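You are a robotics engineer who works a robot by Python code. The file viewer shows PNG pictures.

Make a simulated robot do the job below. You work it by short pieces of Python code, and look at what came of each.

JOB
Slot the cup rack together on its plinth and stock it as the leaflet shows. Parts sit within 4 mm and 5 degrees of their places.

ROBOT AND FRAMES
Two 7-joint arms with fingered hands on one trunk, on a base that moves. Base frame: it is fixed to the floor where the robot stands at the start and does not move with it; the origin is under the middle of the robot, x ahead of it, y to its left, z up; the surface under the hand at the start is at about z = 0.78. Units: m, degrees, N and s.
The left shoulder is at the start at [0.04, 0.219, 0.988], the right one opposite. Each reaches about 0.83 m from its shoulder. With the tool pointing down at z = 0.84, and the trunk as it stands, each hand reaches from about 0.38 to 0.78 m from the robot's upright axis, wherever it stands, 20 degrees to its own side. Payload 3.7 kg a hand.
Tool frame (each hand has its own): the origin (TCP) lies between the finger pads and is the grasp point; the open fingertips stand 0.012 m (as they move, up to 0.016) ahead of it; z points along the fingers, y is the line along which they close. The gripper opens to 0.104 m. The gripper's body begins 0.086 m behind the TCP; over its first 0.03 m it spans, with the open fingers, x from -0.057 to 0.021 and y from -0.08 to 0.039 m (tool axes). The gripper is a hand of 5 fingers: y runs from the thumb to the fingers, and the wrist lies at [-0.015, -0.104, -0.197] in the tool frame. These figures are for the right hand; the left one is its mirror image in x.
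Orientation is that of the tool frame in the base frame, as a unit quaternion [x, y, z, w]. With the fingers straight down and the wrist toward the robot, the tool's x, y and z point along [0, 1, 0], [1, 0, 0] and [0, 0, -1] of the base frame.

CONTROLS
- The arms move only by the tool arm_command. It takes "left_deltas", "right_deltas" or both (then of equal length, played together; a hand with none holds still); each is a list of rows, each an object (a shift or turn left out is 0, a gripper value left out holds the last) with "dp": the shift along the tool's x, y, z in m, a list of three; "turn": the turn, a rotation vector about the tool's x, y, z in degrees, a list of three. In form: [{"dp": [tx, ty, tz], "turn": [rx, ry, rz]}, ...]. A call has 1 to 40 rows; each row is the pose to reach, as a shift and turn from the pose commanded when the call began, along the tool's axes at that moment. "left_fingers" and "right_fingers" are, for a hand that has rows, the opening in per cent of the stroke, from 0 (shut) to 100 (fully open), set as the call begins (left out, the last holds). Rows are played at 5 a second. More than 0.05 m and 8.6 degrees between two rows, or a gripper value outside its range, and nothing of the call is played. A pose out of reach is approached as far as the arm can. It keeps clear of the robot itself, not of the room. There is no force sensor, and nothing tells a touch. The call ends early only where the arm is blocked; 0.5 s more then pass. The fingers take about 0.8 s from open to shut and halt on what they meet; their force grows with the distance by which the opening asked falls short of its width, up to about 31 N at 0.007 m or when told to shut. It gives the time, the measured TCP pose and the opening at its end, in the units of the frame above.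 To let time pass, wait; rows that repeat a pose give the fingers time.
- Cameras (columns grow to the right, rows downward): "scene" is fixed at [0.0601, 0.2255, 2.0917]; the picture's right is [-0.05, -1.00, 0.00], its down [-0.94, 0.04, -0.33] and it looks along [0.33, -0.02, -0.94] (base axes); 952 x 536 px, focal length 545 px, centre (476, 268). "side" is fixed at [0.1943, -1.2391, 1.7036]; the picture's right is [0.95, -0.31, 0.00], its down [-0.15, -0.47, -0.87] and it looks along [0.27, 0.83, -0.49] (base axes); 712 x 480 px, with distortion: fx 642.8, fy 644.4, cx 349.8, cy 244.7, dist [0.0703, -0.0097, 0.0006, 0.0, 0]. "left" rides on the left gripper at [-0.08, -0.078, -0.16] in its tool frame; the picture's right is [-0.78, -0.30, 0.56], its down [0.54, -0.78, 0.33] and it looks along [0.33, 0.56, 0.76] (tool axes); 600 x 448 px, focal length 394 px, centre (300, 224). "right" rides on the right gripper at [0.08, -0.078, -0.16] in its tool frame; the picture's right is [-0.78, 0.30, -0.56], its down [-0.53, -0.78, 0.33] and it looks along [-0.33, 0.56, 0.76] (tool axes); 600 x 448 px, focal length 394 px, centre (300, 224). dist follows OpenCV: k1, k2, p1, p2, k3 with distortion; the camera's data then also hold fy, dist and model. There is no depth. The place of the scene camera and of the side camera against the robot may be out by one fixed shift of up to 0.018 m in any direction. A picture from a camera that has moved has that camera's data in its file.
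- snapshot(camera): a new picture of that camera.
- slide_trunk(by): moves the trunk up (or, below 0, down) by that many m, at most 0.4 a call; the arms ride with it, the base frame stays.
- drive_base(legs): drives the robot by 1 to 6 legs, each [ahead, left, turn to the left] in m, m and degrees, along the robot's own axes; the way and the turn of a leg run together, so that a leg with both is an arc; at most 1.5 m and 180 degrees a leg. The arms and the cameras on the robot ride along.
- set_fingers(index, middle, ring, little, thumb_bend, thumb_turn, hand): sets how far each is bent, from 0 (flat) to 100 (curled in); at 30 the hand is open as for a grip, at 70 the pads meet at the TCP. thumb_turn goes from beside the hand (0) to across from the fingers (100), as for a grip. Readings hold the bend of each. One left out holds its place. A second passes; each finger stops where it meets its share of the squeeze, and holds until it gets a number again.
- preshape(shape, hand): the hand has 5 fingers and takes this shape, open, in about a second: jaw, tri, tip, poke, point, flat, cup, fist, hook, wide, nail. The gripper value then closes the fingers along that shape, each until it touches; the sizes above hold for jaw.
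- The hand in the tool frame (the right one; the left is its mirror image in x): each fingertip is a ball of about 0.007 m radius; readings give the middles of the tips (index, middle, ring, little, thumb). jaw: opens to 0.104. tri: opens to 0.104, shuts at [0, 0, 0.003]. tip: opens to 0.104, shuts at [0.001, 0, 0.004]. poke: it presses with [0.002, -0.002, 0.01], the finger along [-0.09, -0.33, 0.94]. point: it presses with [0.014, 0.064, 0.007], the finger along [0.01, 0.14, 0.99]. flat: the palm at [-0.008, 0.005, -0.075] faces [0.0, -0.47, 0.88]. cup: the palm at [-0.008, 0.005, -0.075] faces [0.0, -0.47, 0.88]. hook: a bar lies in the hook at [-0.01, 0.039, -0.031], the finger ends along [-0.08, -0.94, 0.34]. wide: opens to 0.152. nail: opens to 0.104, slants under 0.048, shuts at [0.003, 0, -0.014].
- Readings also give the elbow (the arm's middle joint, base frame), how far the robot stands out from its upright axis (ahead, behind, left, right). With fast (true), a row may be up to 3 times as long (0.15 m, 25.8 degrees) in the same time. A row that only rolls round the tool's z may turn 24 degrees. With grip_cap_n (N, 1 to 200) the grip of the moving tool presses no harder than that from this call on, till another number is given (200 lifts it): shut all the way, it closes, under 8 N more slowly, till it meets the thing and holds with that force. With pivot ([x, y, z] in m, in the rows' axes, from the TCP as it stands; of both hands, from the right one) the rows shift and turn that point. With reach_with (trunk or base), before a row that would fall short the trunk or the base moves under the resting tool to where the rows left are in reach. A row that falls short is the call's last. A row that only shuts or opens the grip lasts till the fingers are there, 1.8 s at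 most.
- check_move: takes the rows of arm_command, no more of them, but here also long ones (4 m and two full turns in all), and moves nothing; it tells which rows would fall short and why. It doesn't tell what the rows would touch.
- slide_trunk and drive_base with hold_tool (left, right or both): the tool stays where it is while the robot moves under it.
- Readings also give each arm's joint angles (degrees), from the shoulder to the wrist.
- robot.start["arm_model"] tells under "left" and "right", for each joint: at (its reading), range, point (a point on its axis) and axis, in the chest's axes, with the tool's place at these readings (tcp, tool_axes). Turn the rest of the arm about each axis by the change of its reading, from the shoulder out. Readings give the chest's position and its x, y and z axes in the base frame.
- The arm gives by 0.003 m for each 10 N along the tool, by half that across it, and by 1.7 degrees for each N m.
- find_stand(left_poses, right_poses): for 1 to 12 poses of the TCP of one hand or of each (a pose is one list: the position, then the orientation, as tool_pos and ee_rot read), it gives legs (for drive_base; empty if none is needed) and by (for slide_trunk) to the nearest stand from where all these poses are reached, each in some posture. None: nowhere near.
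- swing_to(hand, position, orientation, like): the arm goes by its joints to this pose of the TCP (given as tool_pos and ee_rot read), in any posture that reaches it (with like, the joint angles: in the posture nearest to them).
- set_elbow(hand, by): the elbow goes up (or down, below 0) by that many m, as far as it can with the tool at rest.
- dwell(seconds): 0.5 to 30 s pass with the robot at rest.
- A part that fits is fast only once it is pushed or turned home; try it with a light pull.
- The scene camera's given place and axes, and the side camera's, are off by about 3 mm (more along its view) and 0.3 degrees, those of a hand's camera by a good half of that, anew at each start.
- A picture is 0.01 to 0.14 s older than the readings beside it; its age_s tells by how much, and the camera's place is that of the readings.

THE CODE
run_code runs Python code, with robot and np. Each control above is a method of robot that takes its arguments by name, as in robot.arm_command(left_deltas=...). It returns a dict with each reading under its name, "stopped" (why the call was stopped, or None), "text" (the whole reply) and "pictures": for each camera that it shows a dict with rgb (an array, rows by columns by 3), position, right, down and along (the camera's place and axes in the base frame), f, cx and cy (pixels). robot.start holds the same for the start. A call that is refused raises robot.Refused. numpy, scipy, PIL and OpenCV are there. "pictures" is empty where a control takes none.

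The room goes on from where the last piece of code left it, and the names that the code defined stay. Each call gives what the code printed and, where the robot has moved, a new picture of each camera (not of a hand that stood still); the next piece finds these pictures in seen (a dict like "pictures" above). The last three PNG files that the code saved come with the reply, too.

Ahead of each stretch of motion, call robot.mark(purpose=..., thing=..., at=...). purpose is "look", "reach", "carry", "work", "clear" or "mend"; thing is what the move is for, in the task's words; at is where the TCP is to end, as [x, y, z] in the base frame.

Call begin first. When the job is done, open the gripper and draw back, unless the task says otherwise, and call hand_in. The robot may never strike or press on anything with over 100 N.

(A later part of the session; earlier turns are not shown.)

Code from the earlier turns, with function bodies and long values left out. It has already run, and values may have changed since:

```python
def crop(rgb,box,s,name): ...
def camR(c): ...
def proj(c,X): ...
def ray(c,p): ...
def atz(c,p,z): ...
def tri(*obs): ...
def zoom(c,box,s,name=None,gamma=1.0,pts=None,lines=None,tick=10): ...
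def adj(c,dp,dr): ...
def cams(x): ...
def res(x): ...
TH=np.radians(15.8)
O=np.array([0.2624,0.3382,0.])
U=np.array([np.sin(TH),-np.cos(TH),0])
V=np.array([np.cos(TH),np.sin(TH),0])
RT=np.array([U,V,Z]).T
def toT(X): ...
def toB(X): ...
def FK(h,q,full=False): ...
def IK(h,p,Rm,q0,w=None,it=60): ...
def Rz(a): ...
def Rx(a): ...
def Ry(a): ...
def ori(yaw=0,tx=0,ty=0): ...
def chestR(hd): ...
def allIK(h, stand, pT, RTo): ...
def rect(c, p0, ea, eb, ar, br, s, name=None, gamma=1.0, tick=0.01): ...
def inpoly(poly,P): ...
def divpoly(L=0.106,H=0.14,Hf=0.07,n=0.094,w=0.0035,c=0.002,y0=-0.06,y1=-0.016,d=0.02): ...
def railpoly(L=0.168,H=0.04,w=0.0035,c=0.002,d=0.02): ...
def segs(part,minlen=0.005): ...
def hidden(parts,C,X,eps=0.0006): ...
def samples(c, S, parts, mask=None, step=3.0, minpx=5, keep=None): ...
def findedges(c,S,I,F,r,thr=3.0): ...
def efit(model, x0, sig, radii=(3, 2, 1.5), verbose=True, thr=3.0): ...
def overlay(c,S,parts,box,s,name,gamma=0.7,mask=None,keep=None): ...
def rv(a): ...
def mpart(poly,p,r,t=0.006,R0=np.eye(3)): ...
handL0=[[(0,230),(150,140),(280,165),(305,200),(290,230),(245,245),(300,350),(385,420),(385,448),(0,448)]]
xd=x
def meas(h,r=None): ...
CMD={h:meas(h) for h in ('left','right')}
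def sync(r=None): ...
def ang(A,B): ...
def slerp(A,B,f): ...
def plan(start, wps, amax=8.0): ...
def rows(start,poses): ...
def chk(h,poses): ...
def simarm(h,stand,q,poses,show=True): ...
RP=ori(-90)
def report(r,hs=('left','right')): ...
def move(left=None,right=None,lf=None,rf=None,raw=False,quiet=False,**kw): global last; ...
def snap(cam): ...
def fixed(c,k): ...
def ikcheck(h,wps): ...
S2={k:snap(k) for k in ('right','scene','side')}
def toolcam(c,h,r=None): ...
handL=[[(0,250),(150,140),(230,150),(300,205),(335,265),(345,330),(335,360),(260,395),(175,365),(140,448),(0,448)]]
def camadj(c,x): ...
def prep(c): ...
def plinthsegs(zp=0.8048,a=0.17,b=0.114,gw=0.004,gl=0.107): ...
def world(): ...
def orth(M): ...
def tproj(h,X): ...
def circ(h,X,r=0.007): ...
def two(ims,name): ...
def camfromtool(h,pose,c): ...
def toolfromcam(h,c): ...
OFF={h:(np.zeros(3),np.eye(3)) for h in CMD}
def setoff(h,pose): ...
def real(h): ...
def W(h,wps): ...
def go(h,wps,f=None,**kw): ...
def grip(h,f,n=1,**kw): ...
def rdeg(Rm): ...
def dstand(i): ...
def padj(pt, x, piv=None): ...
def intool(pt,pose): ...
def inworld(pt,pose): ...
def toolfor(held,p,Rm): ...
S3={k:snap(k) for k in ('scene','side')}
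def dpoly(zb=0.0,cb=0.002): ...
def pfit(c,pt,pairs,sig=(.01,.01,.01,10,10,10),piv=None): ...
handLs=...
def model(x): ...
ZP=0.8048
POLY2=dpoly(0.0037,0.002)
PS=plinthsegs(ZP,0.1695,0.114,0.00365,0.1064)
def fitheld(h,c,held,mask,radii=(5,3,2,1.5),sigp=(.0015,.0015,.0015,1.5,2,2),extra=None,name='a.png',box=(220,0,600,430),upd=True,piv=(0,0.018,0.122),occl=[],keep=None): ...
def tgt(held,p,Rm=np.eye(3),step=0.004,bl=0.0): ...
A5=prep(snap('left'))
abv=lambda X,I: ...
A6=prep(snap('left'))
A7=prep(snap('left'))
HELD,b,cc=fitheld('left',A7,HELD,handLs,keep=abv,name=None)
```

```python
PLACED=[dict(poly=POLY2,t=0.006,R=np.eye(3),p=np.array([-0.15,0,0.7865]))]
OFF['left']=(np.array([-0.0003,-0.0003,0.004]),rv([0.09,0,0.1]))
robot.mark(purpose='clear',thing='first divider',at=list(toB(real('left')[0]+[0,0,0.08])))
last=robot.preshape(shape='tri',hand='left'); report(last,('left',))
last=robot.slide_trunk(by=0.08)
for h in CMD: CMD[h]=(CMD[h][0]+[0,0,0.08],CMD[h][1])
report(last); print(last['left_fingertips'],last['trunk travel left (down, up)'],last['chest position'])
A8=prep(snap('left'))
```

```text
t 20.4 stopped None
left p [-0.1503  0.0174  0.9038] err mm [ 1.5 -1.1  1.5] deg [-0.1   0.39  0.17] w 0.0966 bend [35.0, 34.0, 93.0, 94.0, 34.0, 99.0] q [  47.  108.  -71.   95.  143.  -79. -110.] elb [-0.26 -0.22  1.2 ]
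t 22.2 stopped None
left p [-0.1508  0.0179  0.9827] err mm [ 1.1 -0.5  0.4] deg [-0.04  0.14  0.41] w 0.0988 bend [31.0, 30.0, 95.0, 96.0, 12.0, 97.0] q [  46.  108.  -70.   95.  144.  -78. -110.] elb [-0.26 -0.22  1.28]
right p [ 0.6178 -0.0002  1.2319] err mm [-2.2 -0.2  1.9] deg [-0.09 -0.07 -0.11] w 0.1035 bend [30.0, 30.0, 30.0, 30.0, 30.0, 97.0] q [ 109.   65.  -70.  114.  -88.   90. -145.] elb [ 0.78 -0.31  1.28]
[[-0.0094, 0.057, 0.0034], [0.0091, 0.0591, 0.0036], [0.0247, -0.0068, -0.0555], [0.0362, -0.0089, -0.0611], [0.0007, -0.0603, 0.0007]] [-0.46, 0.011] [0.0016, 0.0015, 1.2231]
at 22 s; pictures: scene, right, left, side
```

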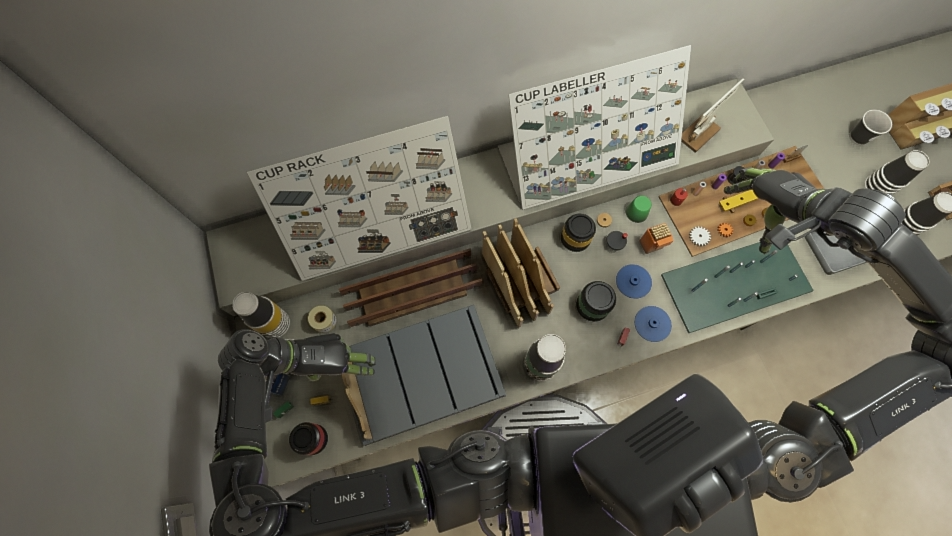

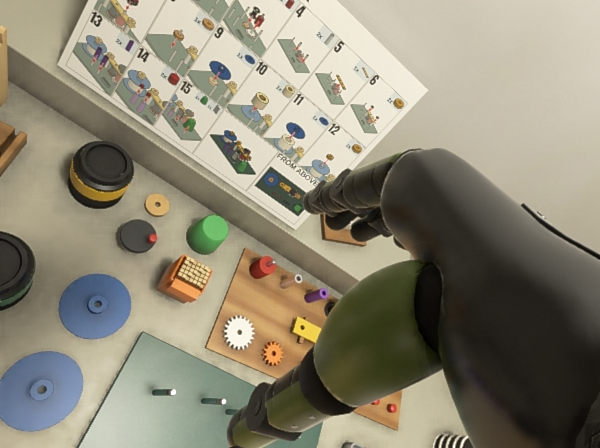

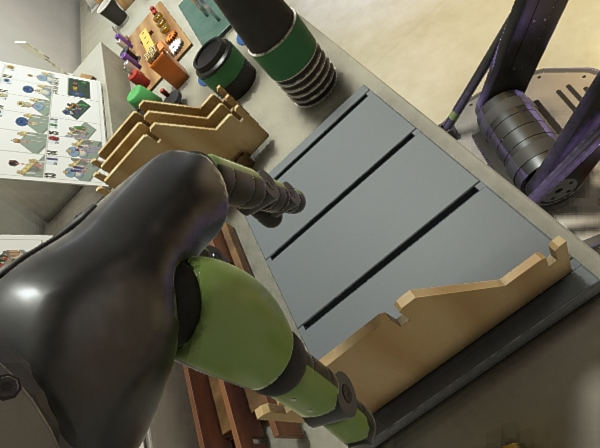

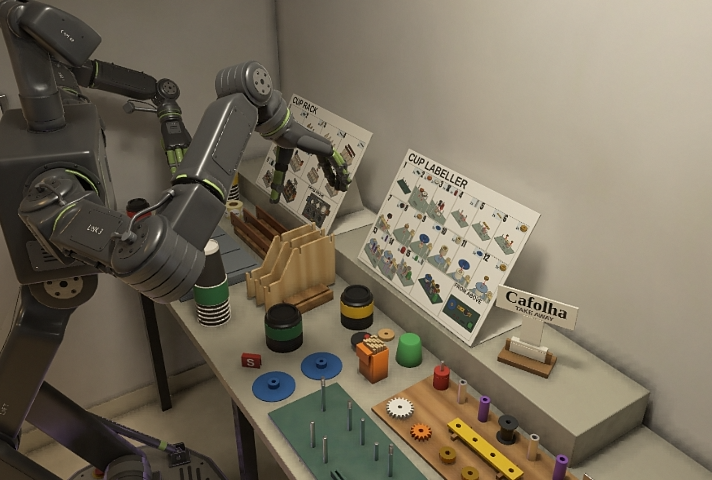

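```python
S4={k:prep(snap(k)) for k in ('scene','side','right')}
def xf(S,x): return S@Rz(x[2]).T+[x[0],x[1],0]
for nm,S_ in (('before',S2['scene']),('before',S3['scene']),('now',S4['scene'])):
    c=prep(fixed(S_,'sc'))
    Sg=np.array([[[u,-.1,ZP],[u,.1,ZP]] for u in ()]+list(PS))
    model=lambda x:[(c,xf(PS,x),[],None,lambda X,I:X[:,0]>-0.1)]
    x,sdv=efit(model,[-0.009,0,0] if nm=='now' else [0,0,0],[.01,.01,2],radii=(3,2,1.5)); print(nm,x,sdv)
xs=x
two([zoom(S3['scene'],(330,290,520,460),4,None,0.7),zoom(S4['scene'],(330,290,520,460),4,None,0.7)],'b.png')
c0=camfromtool('left',real('left'),A8)
def model(x):
    d=padj(dict(PLACED[0],p=xf(PLACED[0]['p'],x[6:9]),R=Rz(x[8])),x[9:15])
    st=[dstand(i) for i in range(3)]
    return [(camadj(c0,x),np.concatenate([xf(PS,x[6:9]),segs(d)]+[segs(s_) for s_ in st]),[d]+st,handL0,lambda X,I:(X[:,2]>0.812)|((X[:,2]>ZP-0.0003)&(X[:,0]<0.18)))]
x,sdv=efit(model,np.r_[np.zeros(6),xs,np.zeros(6)],[.0015]*3+[.3]*3+[.001,.001,.3]+[.0005,.0005,.002,.5,2,.2],radii=(7,5,3,2,1.5)); print(x,sdv)
overlay(*model(x)[0][:3],(90,60,600,448),3,'a.png')
```

```text
n,med [(239, 0.23)]
before [ 0.0003  0.0004 -0.0728] [0.0002 0.0003 0.1092]
n,med [(287, 0.21)]
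before [ 0.0002  0.0003 -0.1072] [0.0001 0.0002 0.0917]
n,med [(284, 0.21)]
now [-0.0067  0.0015  0.6641] [0.0001 0.0002 0.0955]
n,med [(1219, 0.24)]
[ 0.0021  0.0022 -0.0023  0.2015  0.1315  0.1179 -0.0067  0.0037  0.3966  0.0001 -0.0005 -0.0024  0.156  -0.0181 -0.042 ] [0.0006 0.001  0.0003 0.055  0.0433 0.0931 0.0004 0.0005 0.0946 0.0003 0.0003 0.0007 0.1651 0.1655 0.1003]
at 22 s; pictures: b.png, a.png
```

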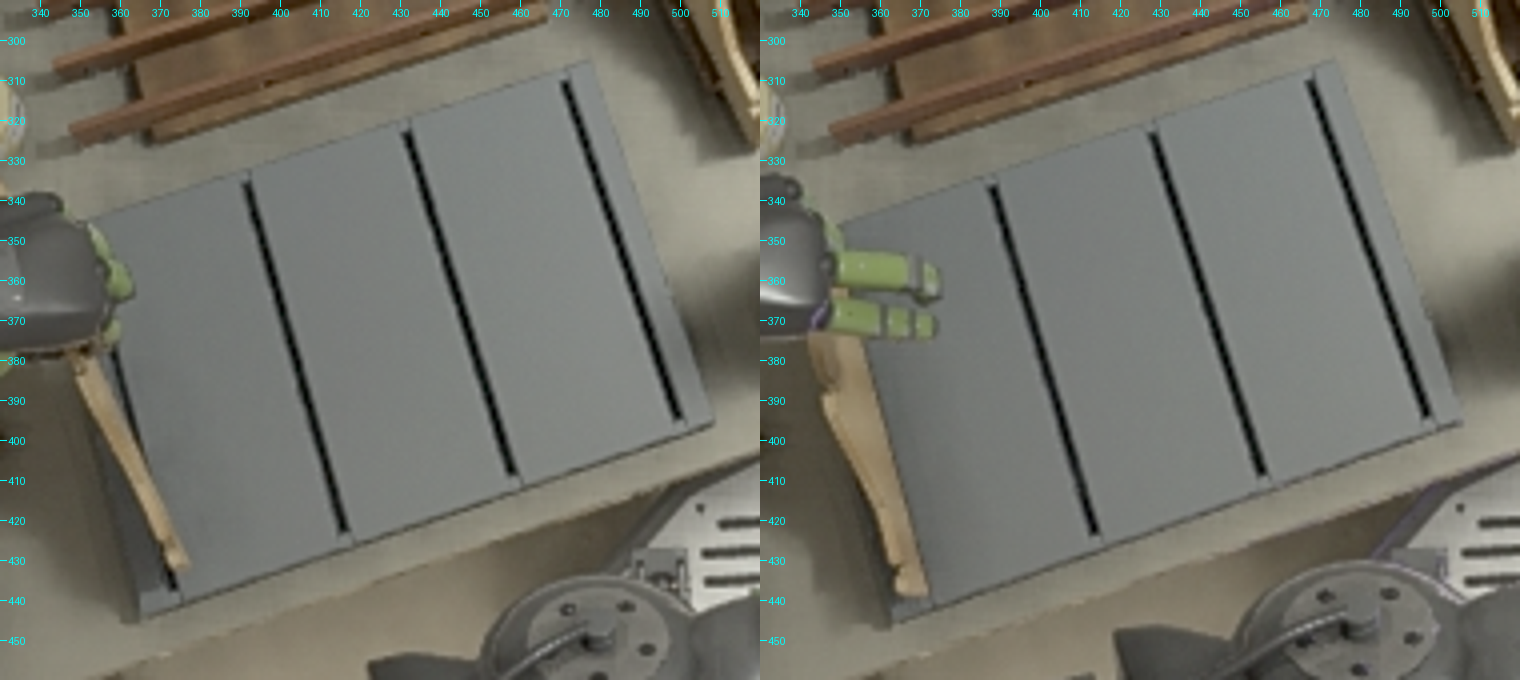

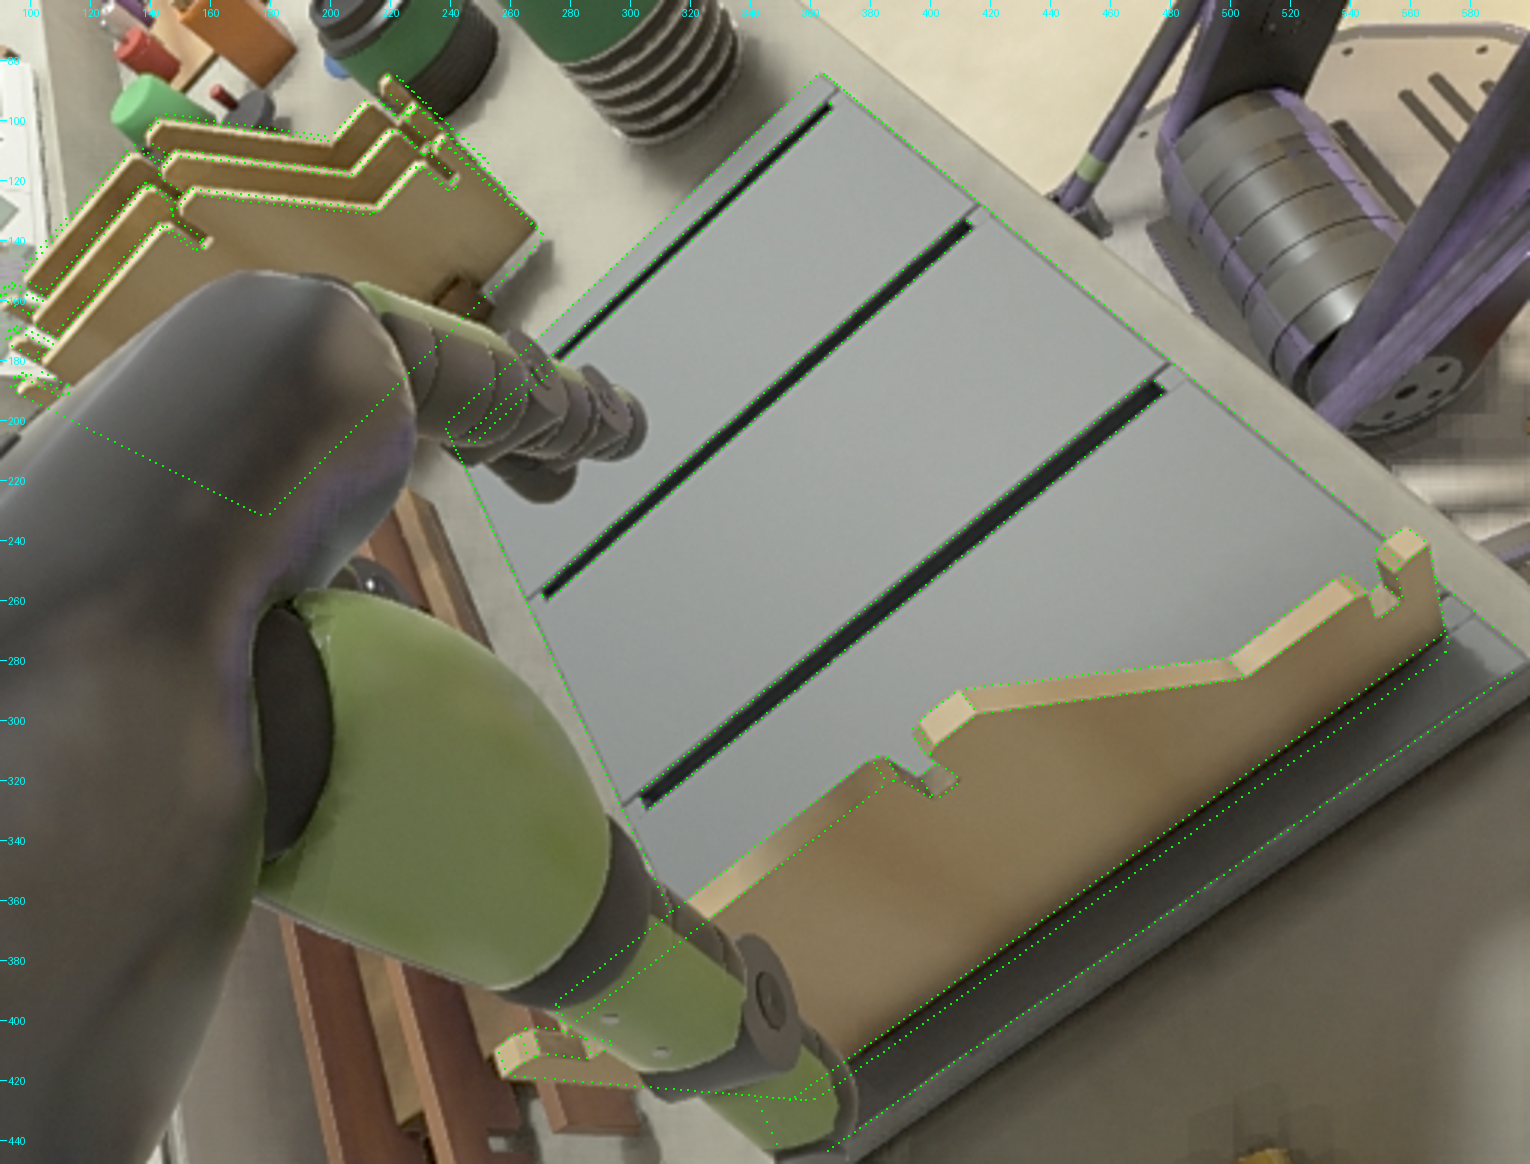

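```python
O0=O.copy(); RT0=RT.copy()
def from0(X): return toT(np.asarray(X,float)@RT0.T+O0)
def R_from0(Rm): return RT.T@RT0@Rm
def reframe(dx,dy,dth):
    global O,RT,U,V,TH
    Oo,Ro=O.copy(),RT.copy(); O=toB((dx,dy,0)); RT=RT@Rz(dth); U,V=RT[:,0],RT[:,1]; TH+=np.radians(dth); M=RT.T@Ro
    for h in CMD:
        CMD[h]=(toT(Ro@CMD[h][0]+Oo),M@CMD[h][1]); OFF[h]=(M@OFF[h][0],M@OFF[h][1]@M.T)
reframe(-0.007,0.0012,0.75)
DZ=-0.003
def dstand(i): return dict(poly=POLY2,t=0.006,p=from0(xd[8+5*i:11+5*i]-[0,0,0.0037-DZ]),R=R_from0(Rz(2.33)))
def divgrasp(i,depth=0.019):
    d=dstand(i); return d['p']+d['R']@np.array([0,0.018,0.145-depth]),d['R']@ori(-90)
OFF['left']=(np.array([0,-0.0015,0.0055]),rv([0.15,0,0]))
g,Rg=divgrasp(2)
robot.mark(purpose='reach',thing='second divider',at=list(toB(g)))
wl=[(g+[-0.05,-0.015,0.085],Rg,0.04,0.05),(g+[0.0005,0,0.042],Rg,0.025)]
if ikcheck('left',W('left',wl)):
    go('left',wl,f=16); B1=prep(snap('left')); print(last['left_fingertips'])
def fitcam(h,c,parts,mask,keep=None,extra=None,radii=(6,4,3,2,1.5),name='a.png',box=(150,170,600,448),sig=(.003,.3),occl=[]):
    c0=camfromtool(h,real(h),c); S=np.concatenate([segs(p) for p in parts]+([] if extra is None else [extra]))
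    model=lambda x:[(camadj(c0,x),S,parts+occl,mask,keep)]
    x,sdv=efit(model,np.zeros(6),[sig[0]]*3+[sig[1]]*3,radii=radii); print(np.round(x[:3]*1000,1),np.round(x[3:],2),'sd',np.round(sdv[:3]*1000,1))
    if name: overlay(*model(x)[0][:3],box,3,name)
    setoff(h,toolfromcam(h,camadj(c0,x))); return camadj(c0,x)
abv2=lambda X,I:X[:,2]>0.81
cc=fitcam('left',B1,[dstand(i) for i in range(3)],handL,abv2)
```

```text
left 16 every row is in reach
rows 16
t 26.5 stopped None
left p [0.3278 0.1565 0.9475] err mm [ 1.5 -0.3  0.2] deg [0.16 0.11 0.06] w 0.0149 bend [63.0, 64.0, 95.0, 96.0, 65.0, 100.0] q [ 62.  36. -64.  92.  82. -65. -24.] elb [-0.04  0.03  1.11]
[[-0.0083, 0.0145, 0.0044], [0.0093, 0.0157, 0.0037], [0.0245, -0.0071, -0.0546], [0.0366, -0.0077, -0.0625], [0.0008, -0.0158, 0.0035]]
n,med [(575, 0.25)]
[-3.2  3.7 -1.8] [ 0.17  0.1  -3.71] sd [0.2 0.3 0.1]
off left [ 1.7 -2.4  3.8] [ 0.32  0.1  -3.71]
at 27 s; pictures: scene, left, side, a.png
```

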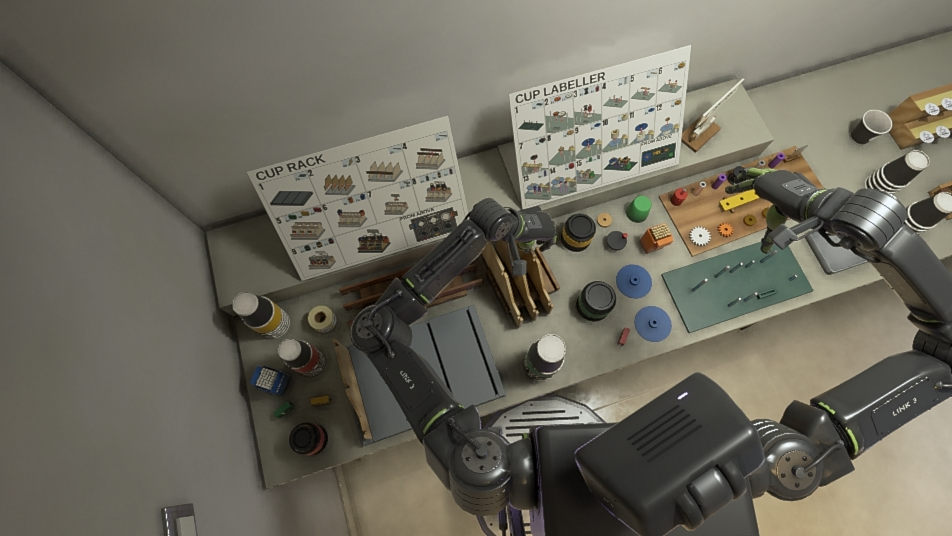

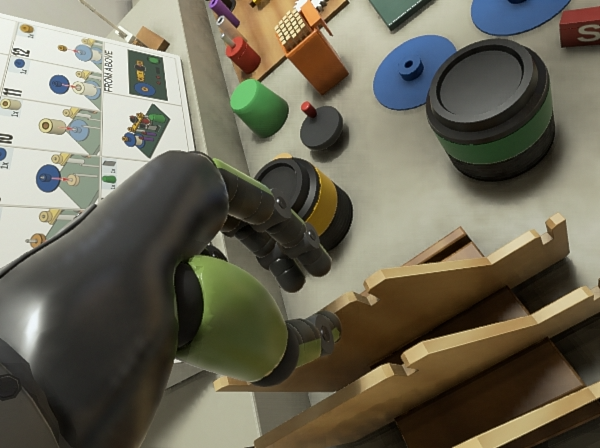

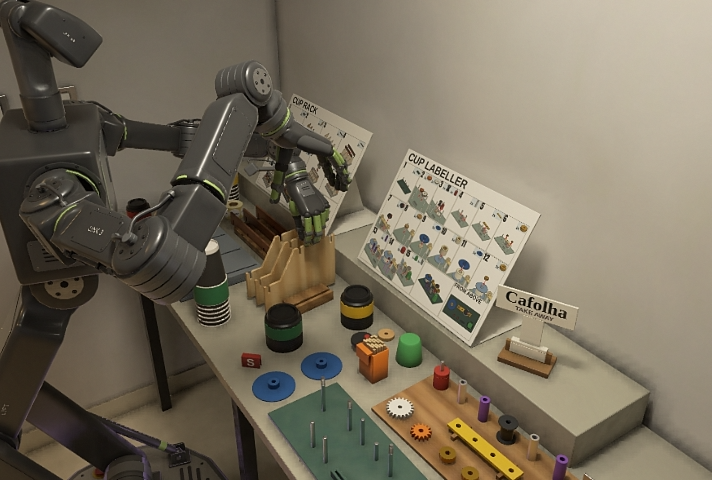

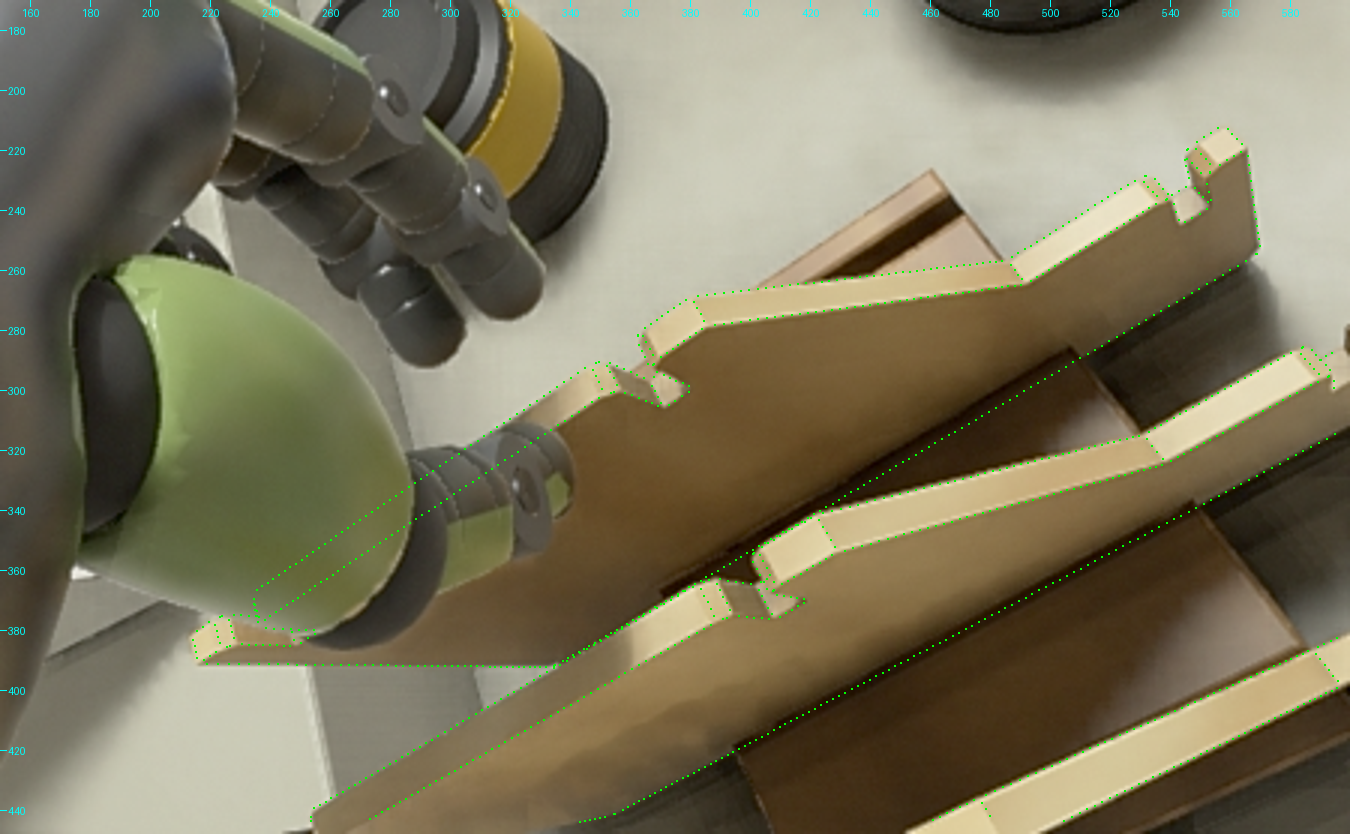

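```python
tpf=real('left'); OFF['left']=(np.array([0,-0.0015,0.0038]),rv([0.25,0.1,0])); tpn=real('left')
STAND=[inworld(intool(dstand(i),tpf),tpn) for i in range(4)]
def dstand(i): return STAND[i]
print([ (s_['p'],rdeg(s_['R'])) for s_ in STAND])
g,Rg=divgrasp(2)
go('left',[(g+[0.0005,0,0.022],Rg,0.015,0.005),(g+[0.0005,0,0],Rg,0.015)])
grip('left',0)
B2=prep(snap('left')); print(last['left_fingertips'])
def fitpick(h,c,parts,i,mask,keep=abv2,name='a.png',box=(150,170,600,448)):
    c0=camfromtool(h,real(h),c)
    def model(x):
        pp=[p if j!=i else padj(p,x[6:]) for j,p in enumerate(parts)]
        return [(camadj(c0,x),np.concatenate([segs(p) for p in pp]),pp,mask,keep)]
    x,sdv=efit(model,np.zeros(12),[.002]*3+[.3]*3+[.0005,.0005,.0003,.2,1.5,.5],radii=(6,4,3,2,1.5)); print(np.round(x[:3]*1000,1),np.round(x[3:6],2),np.round(x[6:9]*1000,1),np.round(x[9:],2))
    m=model(x)[0]; tp=toolfromcam(h,m[0])
    if name: overlay(*m[:3],box,3,name)
    return intool(m[2][i],tp)
HELD=fitpick('left',B2,STAND[:3],2,handLs); print(HELD['p'],rdeg(HELD['R'].T@RP.T))
```

```text
[(array([0.2459, 0.1305, 0.7847]), array([-0.07, -0.01,  5.29])), (array([0.2858, 0.1342, 0.7847]), array([-0.07, -0.01,  5.29])), (array([0.3258, 0.1379, 0.7847]), array([-0.07, -0.01,  5.29])), (array([0.3657, 0.1417, 0.7851]), array([-0.07, -0.01,  5.29]))]
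rows 3
t 27.5 stopped None
left p [0.3253 0.1573 0.9083] err mm [ 0.6 -0.2  1.4] deg [0.23 0.35 0.06] w 0.0149 bend [63.0, 64.0, 95.0, 96.0, 65.0, 100.0] q [ 58.  36. -65.  92.  78. -60. -22.] elb [-0.04  0.02  1.09]
rows 1
t 28.6 stopped None
left p [0.3249 0.1572 0.908 ] err mm [ 0.3 -0.3  1.1] deg [0.23 0.35 0.06] w 0.0 bend [68.0, 70.0, 96.0, 98.0, 70.0, 100.0] q [ 58.  36. -65.  92.  78. -60. -22.] elb [-0.04  0.02  1.09]
[[-0.0092, 0.0074, 0.0058], [0.0109, 0.0077, 0.0042], [0.0256, -0.0078, -0.0574], [0.0362, -0.0084, -0.0641], [0.0004, -0.0081, 0.0032]]
n,med [(724, 0.23)]
[0.1 0.1 0.5] [ 0.11  0.13 -0.17] [ 0.1  0.2 -0. ] [ 0.07  0.58 -0.36]
[-0.0183 -0.0001  0.1265] [ 0.   -0.45  0.19]
at 29 s; pictures: scene, left, side, a.png
```

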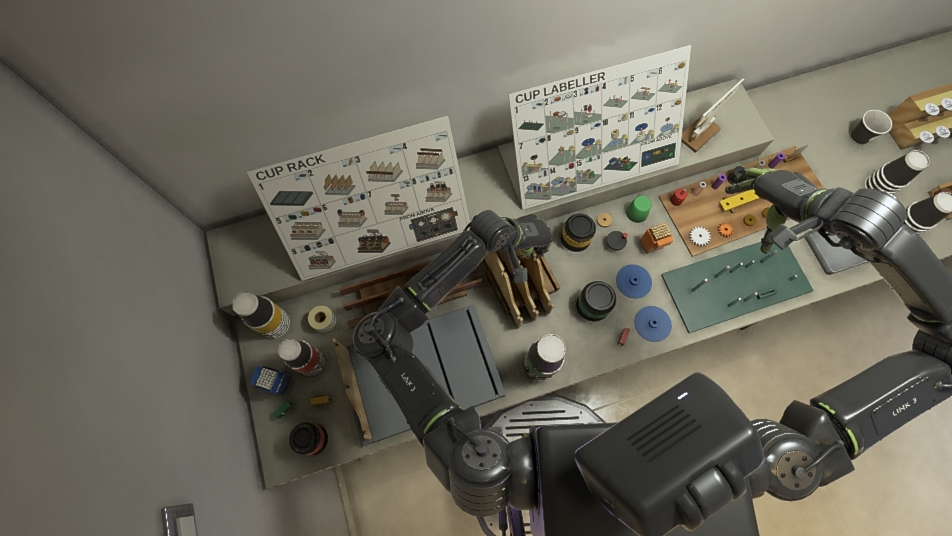

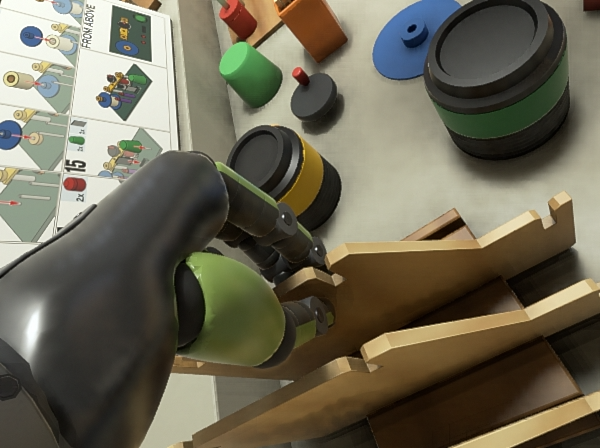

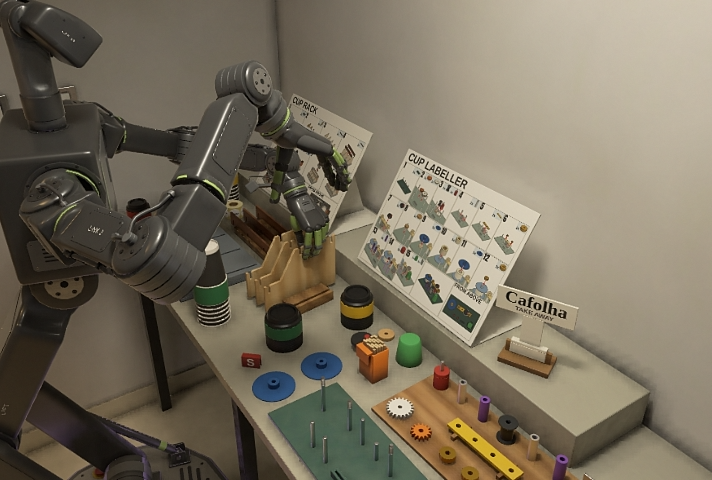

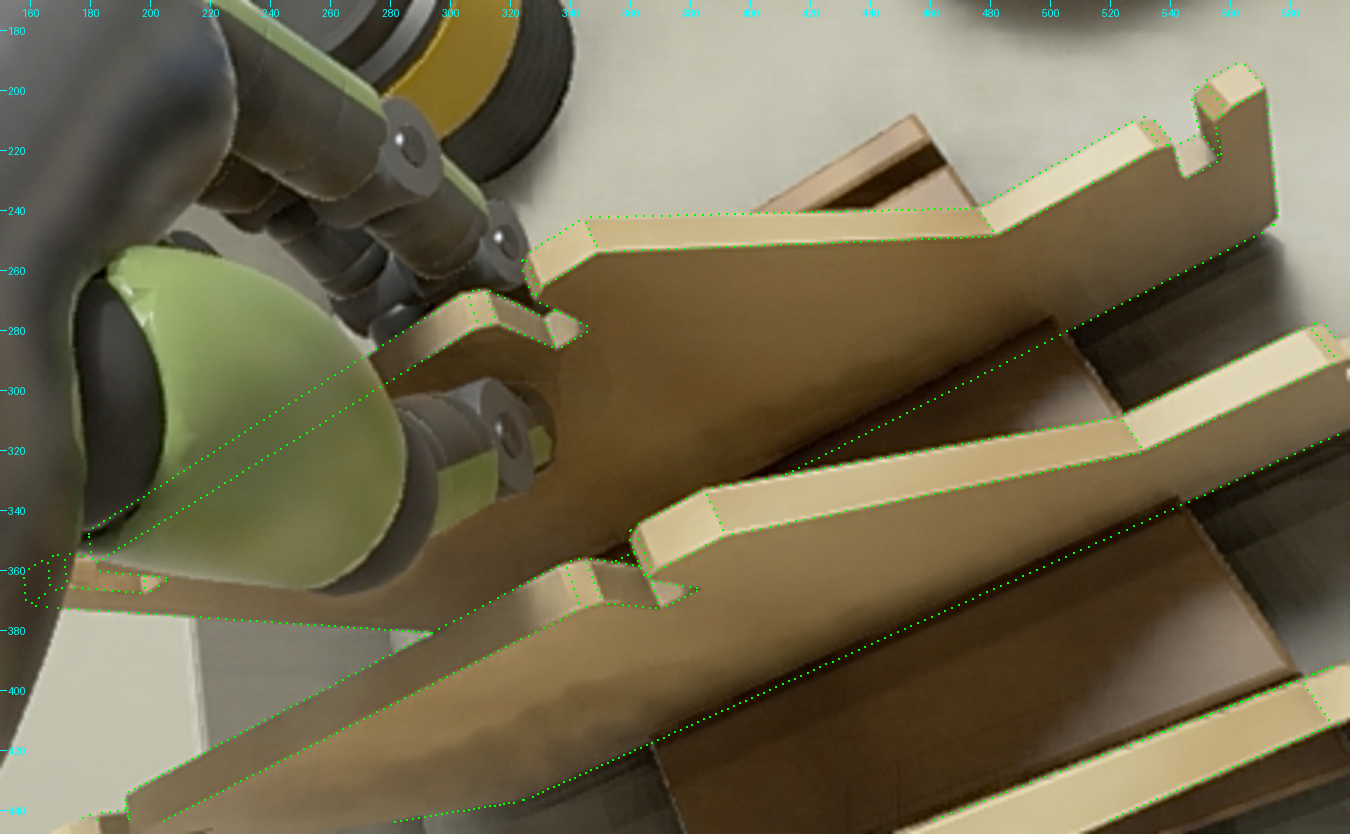

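```python
robot.mark(purpose='carry',thing='second divider to its groove',at=list(toB(toolfor(HELD,(-0.05,0,0.7865),np.eye(3))[0])))
p0,R0_=real('left')
go('left',[(p0+[0,0,0.035],R0_,0.015,0)])
B3=prep(snap('left'))
def fitown(h,c,held,mask,radii=(12,8,5,3,2,1.5),sig=(.002,.002,.002,3,5,5),piv=(0,0.018,0.122),name='a.png',box=(150,150,600,448),occl=[]):
    c0=camfromtool(h,real(h),c); b0=inworld(held,real(h))
    def model(x):
        b=padj(b0,x,piv); return [(c0,segs(b),[b]+occl,mask,None)]
    x,sdv=efit(model,np.zeros(6),sig,radii=radii); print('slip',np.round(x[:3]*1000,1),np.round(x[3:],2))
    m=model(x)[0]
    if name: overlay(*m[:3],box,3,name)
    return intool(m[2][0],real(h))
H2=fitown('left',B3,HELD,handLs,occl=STAND[:2])
```

```text
rows 3
t 29.7 stopped None
left p [0.324  0.1571 0.9431] err mm [-0.6 -0.5  1.2] deg [0.23 0.35 0.06] w 0.0 bend [69.0, 70.0, 100.0, 100.0, 71.0, 100.0] q [ 62.  37. -65.  94.  80. -63. -19.] elb [-0.04  0.03  1.11]
n,med [(380, 0.27)]
slip [ 0.2 -0.4  0.4] [ 0.36  0.81 -2.09]
at 30 s; pictures: scene, left, side, a.png
```

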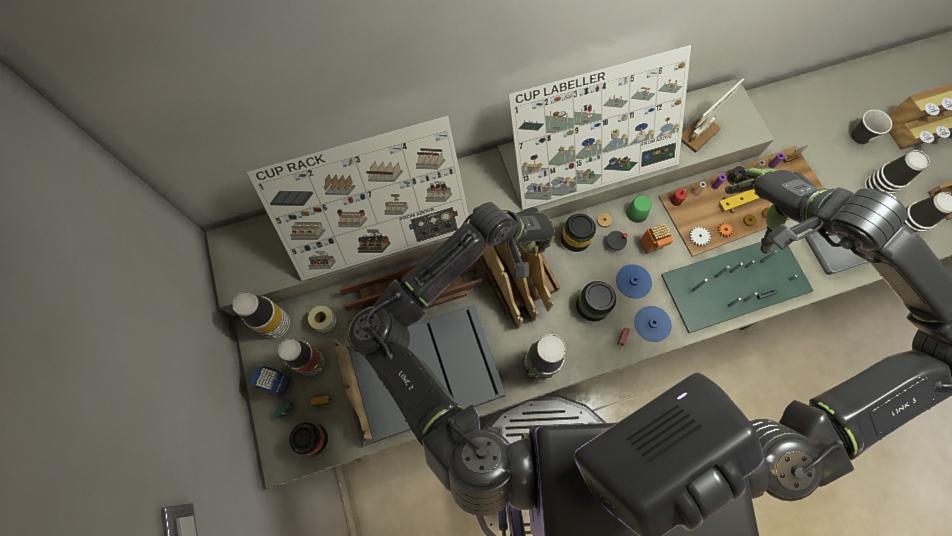

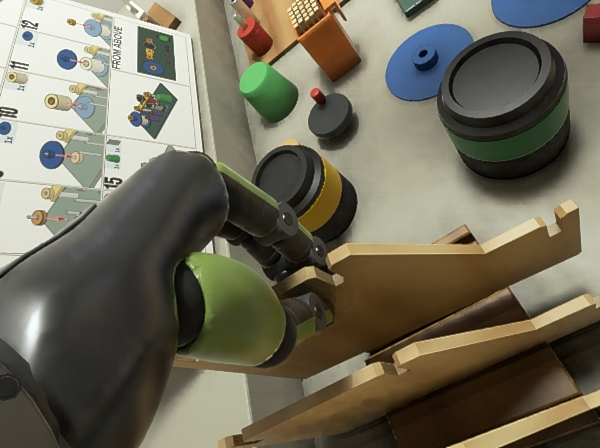

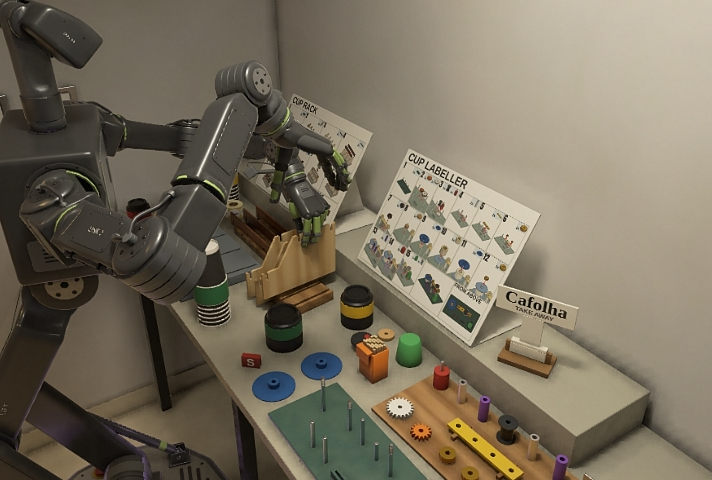

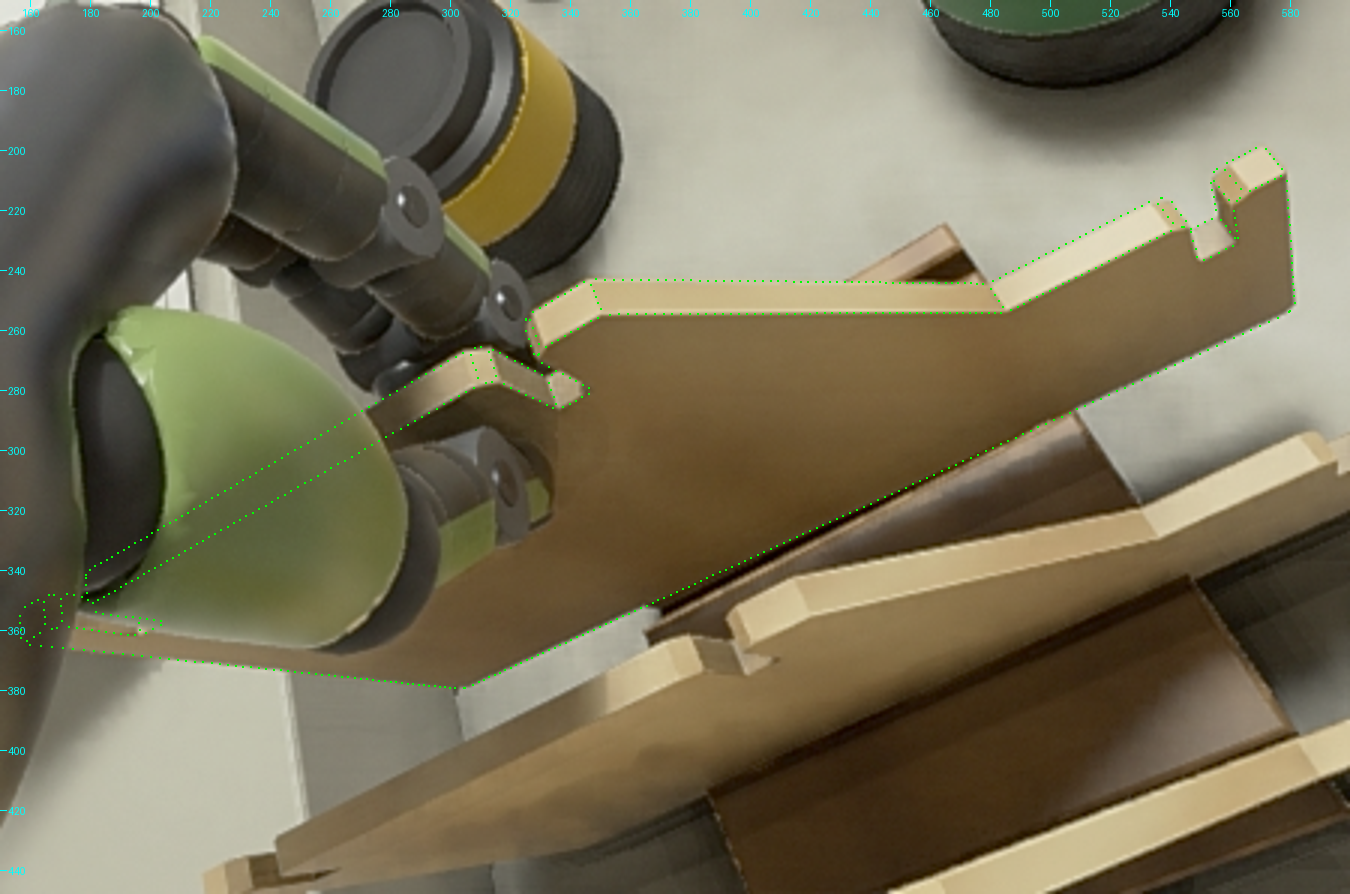

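```python
HELD=H2
def carrydiv(u,zup=1.082,via=True):
    p0,R0_=real('left'); hov=toolfor(HELD,(u-0.0005,0,ZP-0.003+0.009),np.eye(3))
    if via: wl=[((p0[0],p0[1],zup),R0_,0.04,0.02),((0.2,0.148,zup),R0_,0.04,0.05),(hov[0]+[0.01,0.005,0.05],hov[1],0.04,0.04),(hov[0],hov[1],0.018)]
    return wl
wl=carrydiv(-0.05)
if ikcheck('left',W('left',wl)):
    go('left',wl); B4=prep(snap('left')); HELD,b,cc=fitheld('left',B4,HELD,handLs,radii=(8,5,3,2,1.5))
```

```text
left 18 every row is in reach
rows 18
t 34.4 stopped None
left p [-0.0512  0.0181  0.9354] err mm [ 0.5 -2.   2.3] deg [-0.08  0.04 -0.08] w 0.0 bend [68.0, 70.0, 100.0, 100.0, 71.0, 100.0] q [ 45. 107. -74. 114. 136. -51. -89.] elb [-0.25 -0.2   1.28]
n,med [(941, 0.16)]
part [-52.4   3.2 810.1] [1.31 0.99 1.06] slip [-0.   0.2 -0.4] [1.54 0.85 1.1 ] sd [0.2 0.5 0.3]
off left [-0.1 -1.2  3.9] [ 0.01  0.24 -0.03]
at 34 s; pictures: scene, left, side, a.png
```

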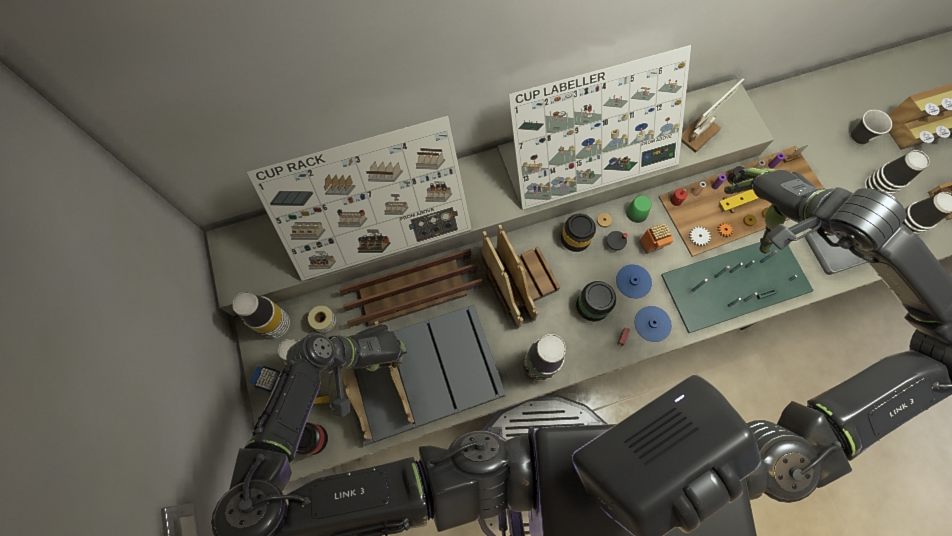

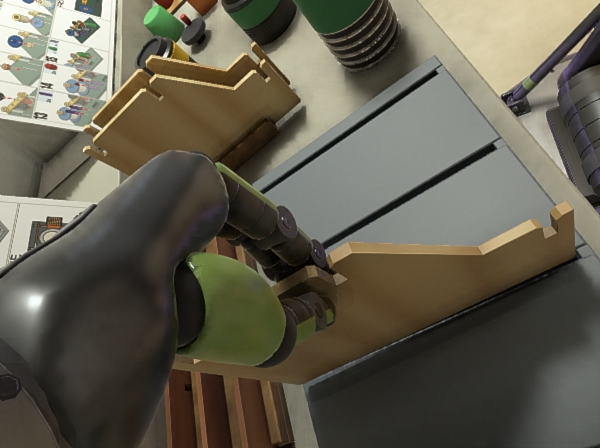

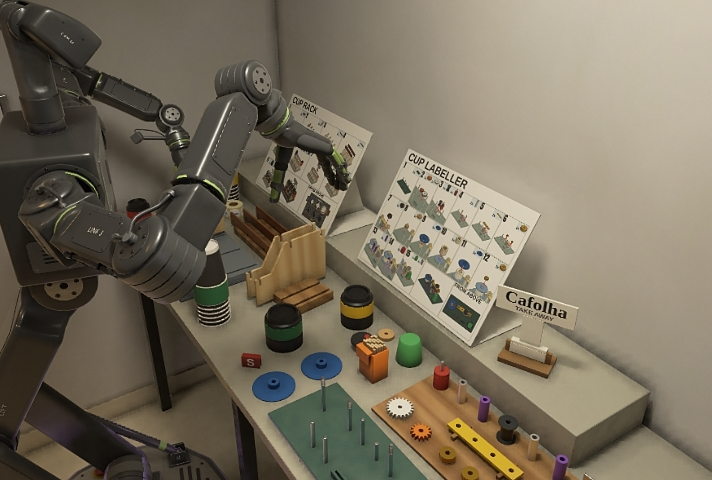

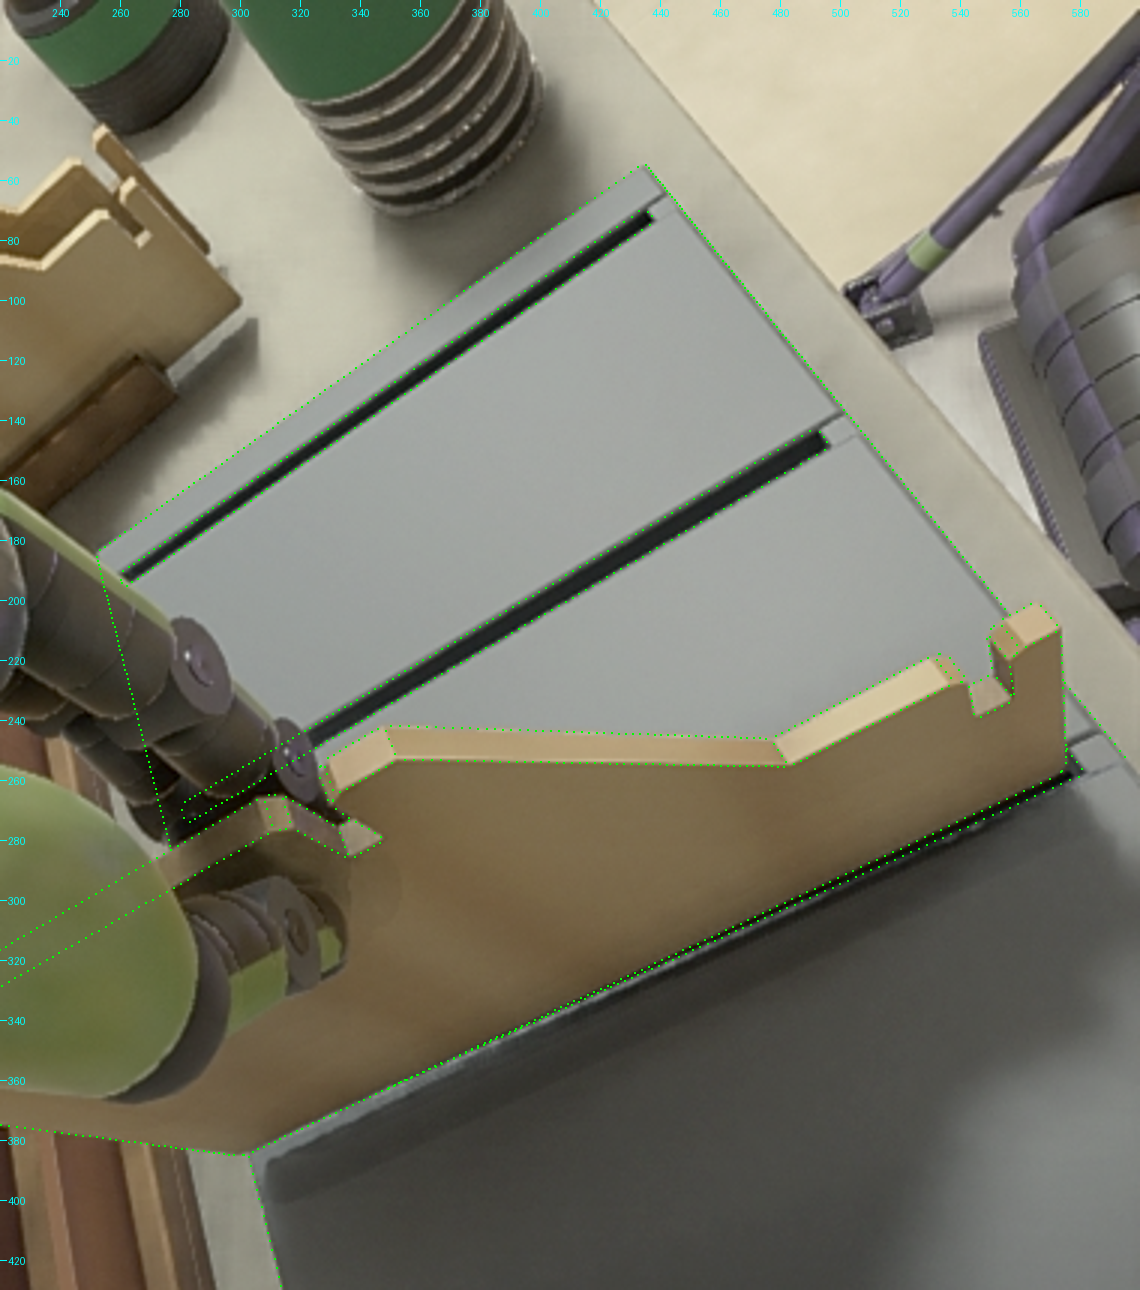

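```python
go('left',[tgt(HELD,(-0.0506,0,ZP-0.003+0.004))])
B5=prep(snap('left')); HELD,b,cc=fitheld('left',B5,HELD,handLs,radii=(3,2,1.5),keep=abv,name=None)
zoom(B5,(280,180,600,410),4,'a.png',0.6)
```

```text
rows 2
t 35.1 stopped None
left p [-0.0514  0.0189  0.9295] err mm [ 0.4 -1.   1.2] deg [ 0.16 -0.23 -0.16] w 0.0 bend [68.0, 70.0, 100.0, 100.0, 71.0, 100.0] q [ 45. 106. -74. 112. 137. -52. -91.] elb [-0.25 -0.2   1.27]
n,med [(940, 0.14)]
part [-53.5   2.4 811.6] [ 0.15  0.67 -0.02] slip [ 0.   0.  -0.1] [ 0.06  0.11 -0.03] sd [0.3 0.5 0.5]
off left [-1.5  0.8  9.8] [ 0.1   0.79 -0.02]
at 35 s; pictures: scene, left, side, a.png
```

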